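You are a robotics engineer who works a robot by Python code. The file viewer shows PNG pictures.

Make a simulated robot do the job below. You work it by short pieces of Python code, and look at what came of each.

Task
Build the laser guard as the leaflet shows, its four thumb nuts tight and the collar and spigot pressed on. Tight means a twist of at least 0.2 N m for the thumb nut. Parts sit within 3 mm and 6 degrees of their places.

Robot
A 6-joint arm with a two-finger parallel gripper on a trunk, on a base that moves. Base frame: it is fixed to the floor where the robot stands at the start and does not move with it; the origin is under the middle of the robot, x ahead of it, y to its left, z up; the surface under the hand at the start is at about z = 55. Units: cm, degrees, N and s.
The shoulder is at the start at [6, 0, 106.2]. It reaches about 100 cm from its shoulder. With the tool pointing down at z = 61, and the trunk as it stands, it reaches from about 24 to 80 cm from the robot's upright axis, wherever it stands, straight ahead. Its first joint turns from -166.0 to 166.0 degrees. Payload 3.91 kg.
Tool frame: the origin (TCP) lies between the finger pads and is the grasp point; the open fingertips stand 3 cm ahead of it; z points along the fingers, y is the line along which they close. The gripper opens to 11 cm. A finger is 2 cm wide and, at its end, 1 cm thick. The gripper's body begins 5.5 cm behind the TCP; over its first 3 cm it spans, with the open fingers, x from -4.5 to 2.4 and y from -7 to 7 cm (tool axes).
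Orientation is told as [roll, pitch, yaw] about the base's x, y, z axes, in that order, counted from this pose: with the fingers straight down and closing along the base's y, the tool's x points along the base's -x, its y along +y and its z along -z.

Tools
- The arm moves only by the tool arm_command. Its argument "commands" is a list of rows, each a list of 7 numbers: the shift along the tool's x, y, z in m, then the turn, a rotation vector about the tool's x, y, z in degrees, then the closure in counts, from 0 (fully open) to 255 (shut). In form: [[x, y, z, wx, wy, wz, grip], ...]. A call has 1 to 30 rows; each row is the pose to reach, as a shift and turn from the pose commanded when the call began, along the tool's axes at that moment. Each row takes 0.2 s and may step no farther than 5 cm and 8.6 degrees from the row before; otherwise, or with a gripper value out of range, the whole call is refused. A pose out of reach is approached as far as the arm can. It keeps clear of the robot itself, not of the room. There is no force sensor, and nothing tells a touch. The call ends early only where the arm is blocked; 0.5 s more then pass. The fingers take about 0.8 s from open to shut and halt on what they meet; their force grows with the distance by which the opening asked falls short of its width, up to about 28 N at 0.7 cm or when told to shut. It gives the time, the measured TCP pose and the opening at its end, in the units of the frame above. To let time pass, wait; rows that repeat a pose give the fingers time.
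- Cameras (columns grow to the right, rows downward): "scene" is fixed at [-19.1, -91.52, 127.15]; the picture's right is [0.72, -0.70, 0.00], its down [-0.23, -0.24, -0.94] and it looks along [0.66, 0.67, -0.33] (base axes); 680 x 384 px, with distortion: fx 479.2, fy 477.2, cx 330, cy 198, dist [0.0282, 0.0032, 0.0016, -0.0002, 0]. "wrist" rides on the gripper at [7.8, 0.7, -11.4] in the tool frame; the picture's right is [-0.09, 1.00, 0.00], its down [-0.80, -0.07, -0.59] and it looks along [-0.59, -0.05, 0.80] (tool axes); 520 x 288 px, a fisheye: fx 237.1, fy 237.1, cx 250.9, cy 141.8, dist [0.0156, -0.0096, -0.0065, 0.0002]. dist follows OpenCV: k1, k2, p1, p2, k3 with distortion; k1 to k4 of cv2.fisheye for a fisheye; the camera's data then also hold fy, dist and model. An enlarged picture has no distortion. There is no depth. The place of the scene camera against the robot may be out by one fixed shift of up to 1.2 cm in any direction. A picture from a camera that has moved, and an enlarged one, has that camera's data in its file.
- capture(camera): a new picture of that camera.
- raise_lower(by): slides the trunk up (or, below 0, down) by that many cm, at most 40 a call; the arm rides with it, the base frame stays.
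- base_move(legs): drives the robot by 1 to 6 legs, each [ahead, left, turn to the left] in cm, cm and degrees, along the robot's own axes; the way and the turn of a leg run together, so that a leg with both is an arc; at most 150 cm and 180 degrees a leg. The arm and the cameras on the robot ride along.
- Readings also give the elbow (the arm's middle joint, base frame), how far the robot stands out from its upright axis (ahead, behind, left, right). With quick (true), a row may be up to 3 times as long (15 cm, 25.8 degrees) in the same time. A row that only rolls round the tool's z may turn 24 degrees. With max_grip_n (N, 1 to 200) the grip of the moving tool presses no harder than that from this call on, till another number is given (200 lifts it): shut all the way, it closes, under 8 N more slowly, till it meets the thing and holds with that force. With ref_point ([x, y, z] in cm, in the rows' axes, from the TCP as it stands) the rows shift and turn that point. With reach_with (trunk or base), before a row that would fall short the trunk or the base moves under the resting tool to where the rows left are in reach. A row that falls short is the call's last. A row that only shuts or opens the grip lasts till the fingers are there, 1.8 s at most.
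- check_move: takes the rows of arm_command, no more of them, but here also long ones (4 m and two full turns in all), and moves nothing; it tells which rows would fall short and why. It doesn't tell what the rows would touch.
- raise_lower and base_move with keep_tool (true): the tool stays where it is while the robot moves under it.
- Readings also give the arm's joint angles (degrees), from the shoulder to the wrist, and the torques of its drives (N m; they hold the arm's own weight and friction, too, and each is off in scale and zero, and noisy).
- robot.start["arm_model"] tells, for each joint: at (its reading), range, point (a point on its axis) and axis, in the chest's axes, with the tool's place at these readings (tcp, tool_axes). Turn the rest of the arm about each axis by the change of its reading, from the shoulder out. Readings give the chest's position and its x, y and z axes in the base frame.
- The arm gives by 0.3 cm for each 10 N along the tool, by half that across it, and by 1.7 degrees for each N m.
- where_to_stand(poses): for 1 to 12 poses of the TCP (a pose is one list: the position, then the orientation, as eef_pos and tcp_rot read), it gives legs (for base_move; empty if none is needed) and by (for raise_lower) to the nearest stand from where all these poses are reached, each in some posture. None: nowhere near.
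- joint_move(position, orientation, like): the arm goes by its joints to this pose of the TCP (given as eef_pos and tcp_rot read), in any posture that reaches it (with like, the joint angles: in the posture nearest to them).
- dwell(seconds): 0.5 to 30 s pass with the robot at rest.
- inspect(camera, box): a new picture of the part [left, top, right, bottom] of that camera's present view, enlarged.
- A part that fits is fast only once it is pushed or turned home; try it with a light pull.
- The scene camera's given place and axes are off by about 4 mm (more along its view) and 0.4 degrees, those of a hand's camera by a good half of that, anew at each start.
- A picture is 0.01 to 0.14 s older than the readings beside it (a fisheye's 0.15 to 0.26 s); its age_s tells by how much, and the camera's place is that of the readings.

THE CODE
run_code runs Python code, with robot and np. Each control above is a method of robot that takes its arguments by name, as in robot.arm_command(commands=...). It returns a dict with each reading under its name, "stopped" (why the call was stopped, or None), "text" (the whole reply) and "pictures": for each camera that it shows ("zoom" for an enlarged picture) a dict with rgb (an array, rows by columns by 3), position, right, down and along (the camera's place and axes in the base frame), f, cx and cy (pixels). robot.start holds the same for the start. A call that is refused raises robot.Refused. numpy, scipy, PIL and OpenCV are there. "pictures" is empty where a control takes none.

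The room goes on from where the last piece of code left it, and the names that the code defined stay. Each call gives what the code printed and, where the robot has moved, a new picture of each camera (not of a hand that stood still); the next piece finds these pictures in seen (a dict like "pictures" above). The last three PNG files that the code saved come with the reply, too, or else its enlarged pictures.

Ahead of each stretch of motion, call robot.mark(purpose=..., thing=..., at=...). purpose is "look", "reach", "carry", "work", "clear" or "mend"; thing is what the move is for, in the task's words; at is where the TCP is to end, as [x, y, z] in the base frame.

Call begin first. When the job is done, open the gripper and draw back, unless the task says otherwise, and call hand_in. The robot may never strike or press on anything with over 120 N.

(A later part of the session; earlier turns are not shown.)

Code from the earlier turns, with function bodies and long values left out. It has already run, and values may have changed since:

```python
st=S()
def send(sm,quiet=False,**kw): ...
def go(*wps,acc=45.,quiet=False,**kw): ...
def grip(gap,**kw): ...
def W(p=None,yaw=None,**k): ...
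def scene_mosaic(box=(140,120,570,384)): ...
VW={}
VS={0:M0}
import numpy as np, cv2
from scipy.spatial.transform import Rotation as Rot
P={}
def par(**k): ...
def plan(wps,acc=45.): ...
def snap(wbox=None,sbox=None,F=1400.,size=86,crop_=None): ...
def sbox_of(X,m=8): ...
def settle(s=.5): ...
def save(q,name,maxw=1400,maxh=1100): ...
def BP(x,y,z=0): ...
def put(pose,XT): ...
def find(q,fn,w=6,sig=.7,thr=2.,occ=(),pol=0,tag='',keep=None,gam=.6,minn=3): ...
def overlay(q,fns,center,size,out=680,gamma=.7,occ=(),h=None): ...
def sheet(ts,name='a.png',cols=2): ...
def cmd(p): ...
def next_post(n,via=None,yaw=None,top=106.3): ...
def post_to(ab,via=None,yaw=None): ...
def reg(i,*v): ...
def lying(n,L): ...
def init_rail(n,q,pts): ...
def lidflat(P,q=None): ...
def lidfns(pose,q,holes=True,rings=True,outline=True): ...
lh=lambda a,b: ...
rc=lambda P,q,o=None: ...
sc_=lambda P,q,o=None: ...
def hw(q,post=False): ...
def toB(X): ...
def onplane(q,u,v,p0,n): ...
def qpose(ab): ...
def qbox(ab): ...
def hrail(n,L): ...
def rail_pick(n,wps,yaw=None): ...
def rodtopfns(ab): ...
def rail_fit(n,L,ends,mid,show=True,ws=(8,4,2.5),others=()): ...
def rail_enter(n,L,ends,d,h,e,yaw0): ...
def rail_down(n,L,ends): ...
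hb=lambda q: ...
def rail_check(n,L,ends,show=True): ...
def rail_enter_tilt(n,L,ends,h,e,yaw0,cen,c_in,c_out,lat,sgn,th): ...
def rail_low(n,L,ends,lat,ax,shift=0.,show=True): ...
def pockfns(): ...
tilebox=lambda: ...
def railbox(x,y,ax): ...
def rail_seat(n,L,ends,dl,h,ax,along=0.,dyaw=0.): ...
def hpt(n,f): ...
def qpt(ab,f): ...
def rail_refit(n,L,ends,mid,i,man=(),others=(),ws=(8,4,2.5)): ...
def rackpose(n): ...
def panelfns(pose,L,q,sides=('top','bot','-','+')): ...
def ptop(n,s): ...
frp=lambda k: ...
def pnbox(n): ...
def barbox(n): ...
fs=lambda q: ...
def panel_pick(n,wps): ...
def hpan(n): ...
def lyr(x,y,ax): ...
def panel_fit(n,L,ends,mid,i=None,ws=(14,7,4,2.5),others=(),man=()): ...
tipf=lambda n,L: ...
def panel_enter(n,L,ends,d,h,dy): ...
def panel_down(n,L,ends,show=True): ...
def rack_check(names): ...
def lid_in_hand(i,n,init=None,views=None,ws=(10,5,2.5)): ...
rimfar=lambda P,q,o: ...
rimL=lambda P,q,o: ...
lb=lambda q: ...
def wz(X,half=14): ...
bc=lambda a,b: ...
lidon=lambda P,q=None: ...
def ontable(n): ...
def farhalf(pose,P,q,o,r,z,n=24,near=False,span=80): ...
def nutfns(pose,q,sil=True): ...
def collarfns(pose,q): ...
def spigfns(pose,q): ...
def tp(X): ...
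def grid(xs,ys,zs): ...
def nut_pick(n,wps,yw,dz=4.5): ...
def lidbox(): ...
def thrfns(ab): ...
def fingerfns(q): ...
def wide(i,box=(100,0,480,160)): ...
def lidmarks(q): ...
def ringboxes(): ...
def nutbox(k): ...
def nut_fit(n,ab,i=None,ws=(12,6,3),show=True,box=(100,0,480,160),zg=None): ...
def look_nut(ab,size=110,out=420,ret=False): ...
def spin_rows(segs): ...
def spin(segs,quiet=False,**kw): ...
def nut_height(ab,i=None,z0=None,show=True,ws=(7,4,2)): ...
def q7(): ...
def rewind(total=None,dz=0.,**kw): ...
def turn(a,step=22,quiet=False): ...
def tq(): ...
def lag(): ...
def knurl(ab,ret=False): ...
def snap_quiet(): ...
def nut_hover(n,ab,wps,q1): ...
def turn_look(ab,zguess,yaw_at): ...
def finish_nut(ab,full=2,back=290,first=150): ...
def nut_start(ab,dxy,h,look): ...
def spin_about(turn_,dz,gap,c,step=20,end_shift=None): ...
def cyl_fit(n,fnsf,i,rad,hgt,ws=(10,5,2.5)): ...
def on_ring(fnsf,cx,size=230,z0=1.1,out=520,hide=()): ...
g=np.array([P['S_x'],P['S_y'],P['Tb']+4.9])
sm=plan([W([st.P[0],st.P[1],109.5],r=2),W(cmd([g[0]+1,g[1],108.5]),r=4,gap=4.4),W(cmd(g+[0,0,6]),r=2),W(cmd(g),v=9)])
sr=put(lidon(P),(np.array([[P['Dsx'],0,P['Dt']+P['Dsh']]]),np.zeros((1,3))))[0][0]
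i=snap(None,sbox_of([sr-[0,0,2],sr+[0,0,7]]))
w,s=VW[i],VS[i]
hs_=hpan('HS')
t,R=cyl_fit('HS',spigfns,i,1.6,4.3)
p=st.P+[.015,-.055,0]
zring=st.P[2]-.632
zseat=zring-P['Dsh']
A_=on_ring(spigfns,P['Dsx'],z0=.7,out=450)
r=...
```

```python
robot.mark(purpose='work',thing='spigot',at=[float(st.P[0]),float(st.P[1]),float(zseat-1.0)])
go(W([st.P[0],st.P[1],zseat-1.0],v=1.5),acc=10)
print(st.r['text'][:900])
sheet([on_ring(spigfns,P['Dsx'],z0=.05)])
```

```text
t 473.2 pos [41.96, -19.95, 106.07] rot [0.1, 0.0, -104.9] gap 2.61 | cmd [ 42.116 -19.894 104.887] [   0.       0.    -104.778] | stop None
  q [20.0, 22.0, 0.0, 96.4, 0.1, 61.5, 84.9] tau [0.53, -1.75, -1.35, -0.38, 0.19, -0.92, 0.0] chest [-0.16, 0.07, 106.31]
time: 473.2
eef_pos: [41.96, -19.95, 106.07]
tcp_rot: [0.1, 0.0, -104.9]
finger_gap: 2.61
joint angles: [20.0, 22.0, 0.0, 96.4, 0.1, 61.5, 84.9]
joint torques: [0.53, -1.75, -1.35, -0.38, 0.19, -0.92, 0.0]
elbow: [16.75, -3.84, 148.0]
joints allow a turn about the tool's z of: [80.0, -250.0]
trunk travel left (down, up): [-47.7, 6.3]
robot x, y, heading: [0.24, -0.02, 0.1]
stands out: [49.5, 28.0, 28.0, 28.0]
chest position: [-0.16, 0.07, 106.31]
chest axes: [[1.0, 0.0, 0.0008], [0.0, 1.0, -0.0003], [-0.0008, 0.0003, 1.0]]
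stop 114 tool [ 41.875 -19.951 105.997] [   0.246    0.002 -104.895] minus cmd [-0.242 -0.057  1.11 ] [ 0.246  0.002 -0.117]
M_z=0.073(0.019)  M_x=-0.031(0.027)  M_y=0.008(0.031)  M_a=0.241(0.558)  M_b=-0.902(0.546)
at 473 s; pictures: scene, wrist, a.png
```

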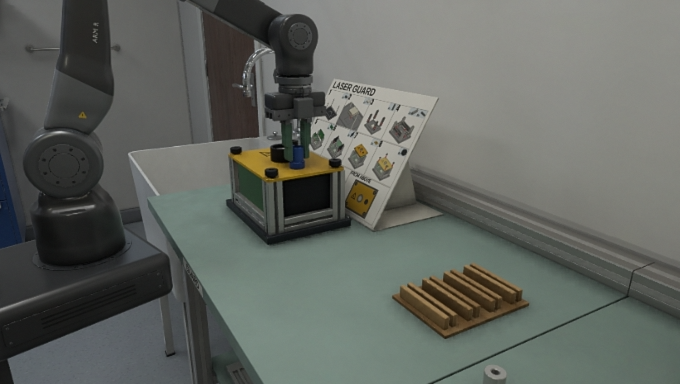

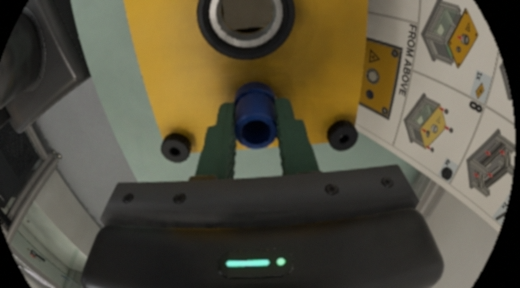

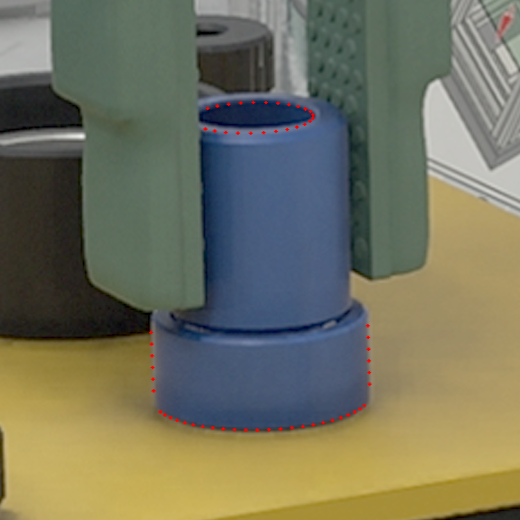

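```python
robot.mark(purpose='work',thing='spigot',at=[float(st.P[0]),float(st.P[1]),float(zseat+.42)])
go(W([st.P[0],st.P[1],zseat+.42],v=1.5),acc=10)
sheet([on_ring(spigfns,P['Dsx'],z0=.1)])
```

```text
t 474.6 pos [41.99, -19.94, 106.09] rot [0.0, 0.1, -104.9] gap 2.61 | cmd [ 42.116 -19.894 106.307] [   0.       0.    -104.778] | stop None
  q [19.9, 21.7, 0.0, 96.5, 0.1, 61.7, 84.9] tau [-1.02, -11.35, -1.48, -11.01, -1.05, -0.17, 0.11] chest [0.06, -0.13, 106.09]
stop 115 tool [ 42.028 -20.085 105.917] [   0.097    0.089 -104.911] minus cmd [-0.088 -0.191 -0.39 ] [ 0.097  0.089 -0.133]
M_z=0.091(0.019)  M_x=-0.030(0.027)  M_y=0.009(0.031)  M_a=0.743(0.558)  M_b=-0.382(0.510)
at 475 s; pictures: scene, wrist, a.png
```

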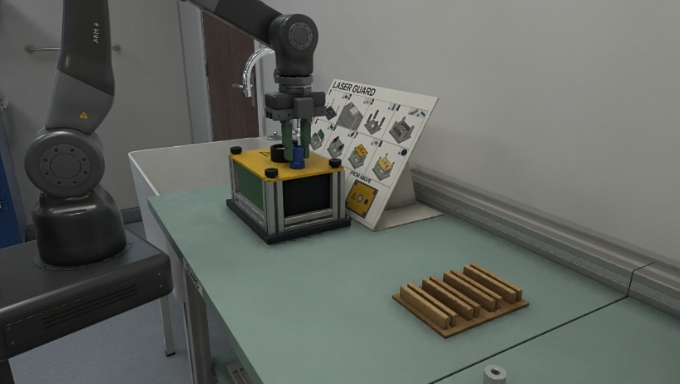

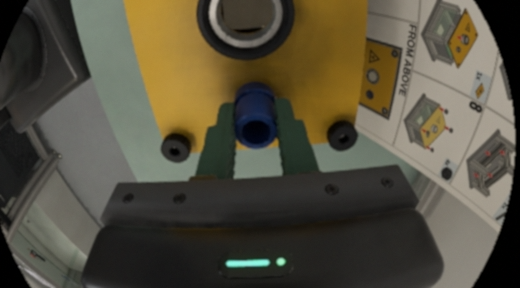

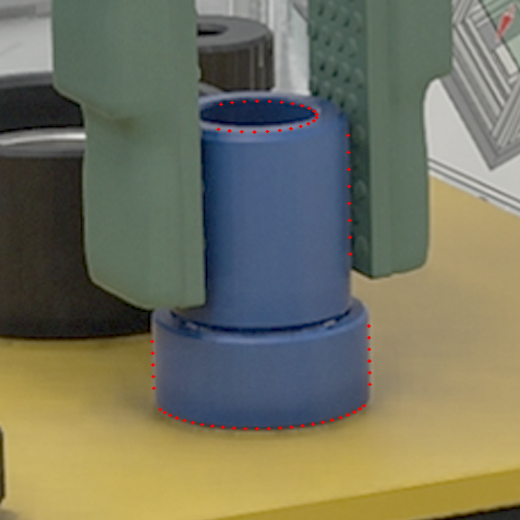

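```python
robot.mark(purpose='clear',thing='spigot',at=[33.,-12.,117.])
go(W([st.P[0],st.P[1],zseat+.1],v=2.),acc=10,quiet=True)
grip(4.4)
go(W([st.P[0],st.P[1],113.],gap=4.4,r=2.5),W([33.,-12.,117.],gap=11.))
r=robot.inspect(camera='scene',box=[205,120,375,255])
save(r['pictures']['zoom'],'final') if False else None
from PIL import Image
Image.fromarray(r['pictures']['zoom']['rgb']).save('final.png')
```

```text
t 476.0 pos [42.1, -20.16, 106.02] rot [0.0, 0.1, -104.9] gap 4.36 | cmd [ 42.116 -19.894 105.987] [   0.       0.    -104.778] | stop None
  q [20.1, 21.9, 0.0, 96.4, 0.1, 61.7, 84.7] tau [-0.08, -9.34, -1.06, -7.46, -0.68, -0.02, 0.09] chest [0.04, -0.16, 106.12]
t 478.8 pos [32.98, -12.2, 116.95] rot [0.1, 0.2, -104.9] gap 10.96 | cmd [ 33. -12. 117.] [   0.       0.    -104.778] | stop None
  q [11.6, -0.7, 0.0, 101.6, 0.1, 79.1, 93.3] tau [-0.6, -3.21, -0.76, -8.91, -0.74, -0.03, 0.07] chest [0.17, 0.0, 106.23]
at 479 s; pictures: scene, wrist, final.png
```

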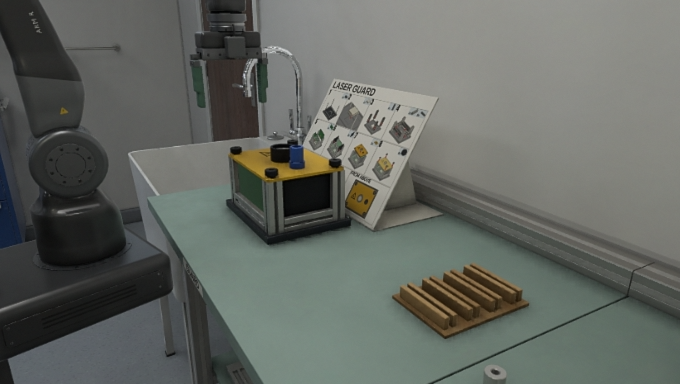

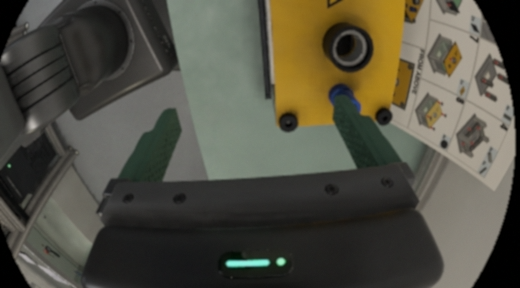

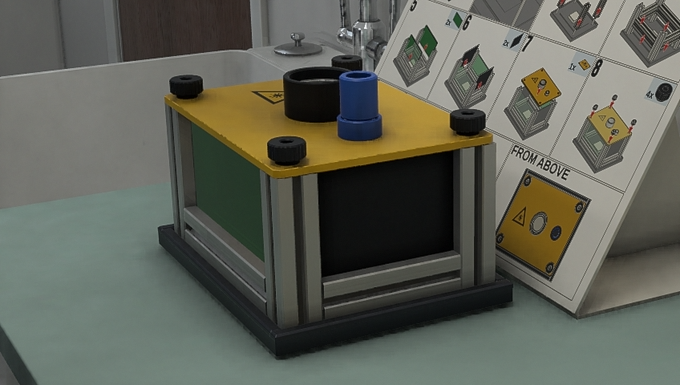

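```python
a=on_ring(spigfns,P['Dsx'],z0=.1)
try:
    b=on_ring(collarfns,P.get('Dbx',0.),z0=.1,size=300)
    sheet([a,b])
except Exception as e:
    print('collar',e); sheet([a])
s0=robot.start['pictures']['scene']['rgb']; s1_=robot.capture(camera='scene')['pictures']['scene']['rgb']
Image.fromarray(np.vstack([s0,s1_])).resize((1020,1152),Image.LANCZOS).save('cmp.png')
r=robot.inspect(camera='scene',box=[300,70,450,235]); Image.fromarray(r['pictures']['zoom']['rgb']).save('leaf.png')
print([k for k in P if k.startswith('D')])
```

```text
stop 116 tool [ 33.029 -12.237 116.917] [   0.105    0.157 -105.026] minus cmd [ 0.029 -0.237 -0.083] [ 0.105  0.157 -0.247]
M_z=0.083(0.018)  M_x=-0.022(0.026)  M_y=0.007(0.030)  M_a=0.478(0.541)  M_b=-0.639(0.471)
stop 117 tool [ 33.029 -12.237 116.917] [   0.105    0.157 -105.026] minus cmd [ 0.029 -0.237 -0.083] [ 0.105  0.157 -0.247]
M_z=0.056(0.012)  M_x=-0.016(0.026)  M_y=0.009(0.032)  M_a=-0.034(0.218)  M_b=-0.365(0.210)
['D_x', 'D_y', 'D_yaw', 'Dt', 'Dh', 'Dhi', 'Dro', 'Dri', 'Drh', 'Dsx', 'Dso', 'Dsi', 'Dsh', 'Da', 'Db', 'Dz', 'Dux', 'Duy', 'Duc', 'Dua', 'Dub']
at 479 s; pictures: a.png, cmp.png, leaf.png
```

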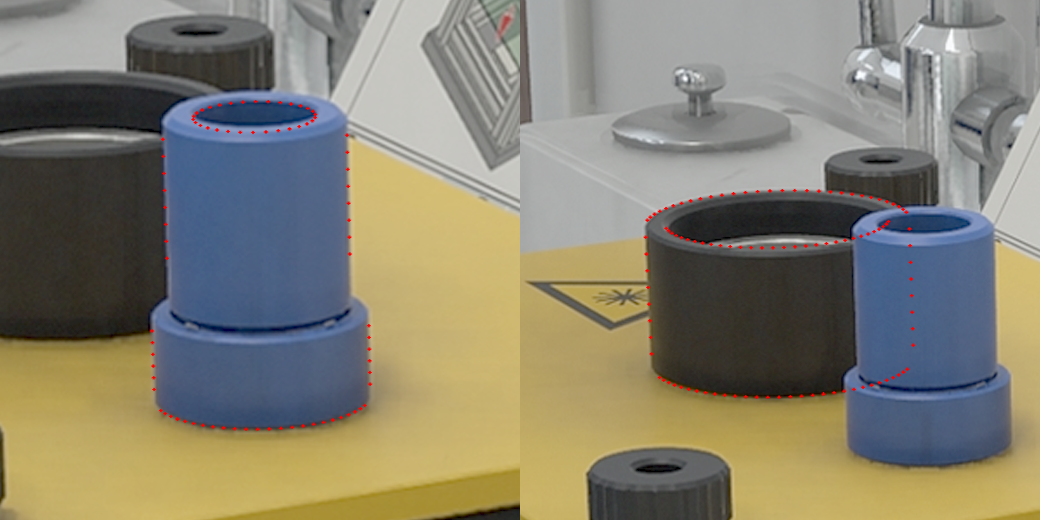

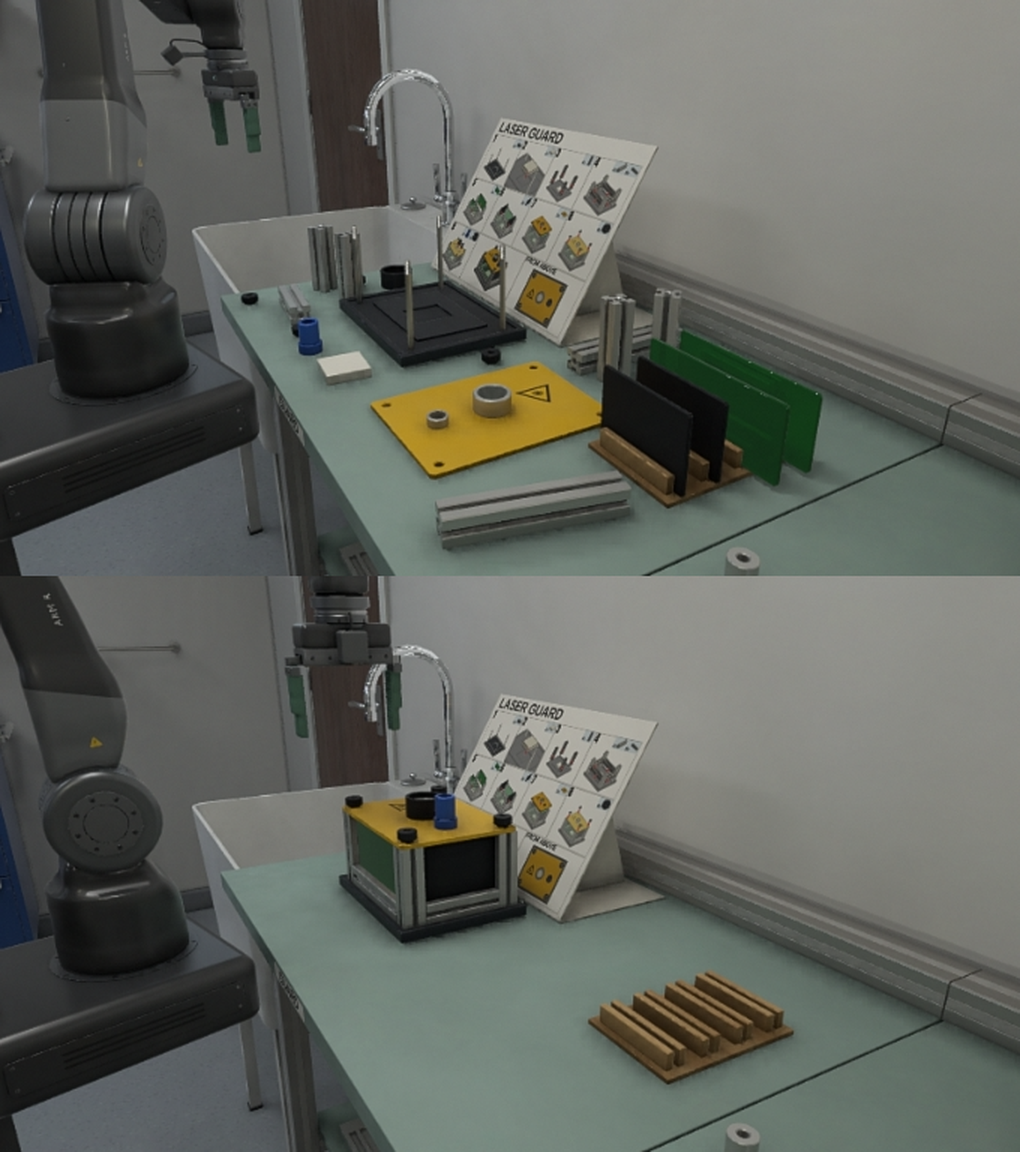

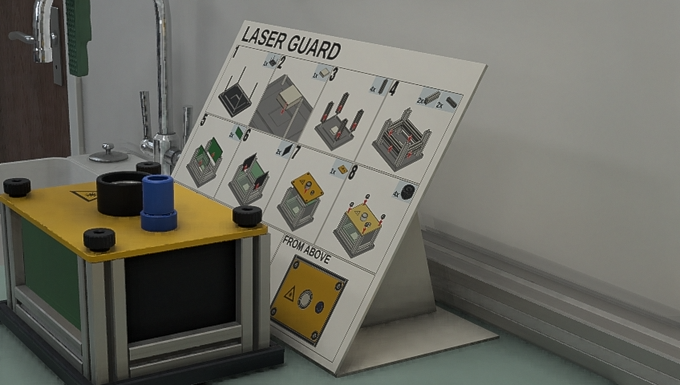

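Request:
hand_in()

```text
Handed in.
```

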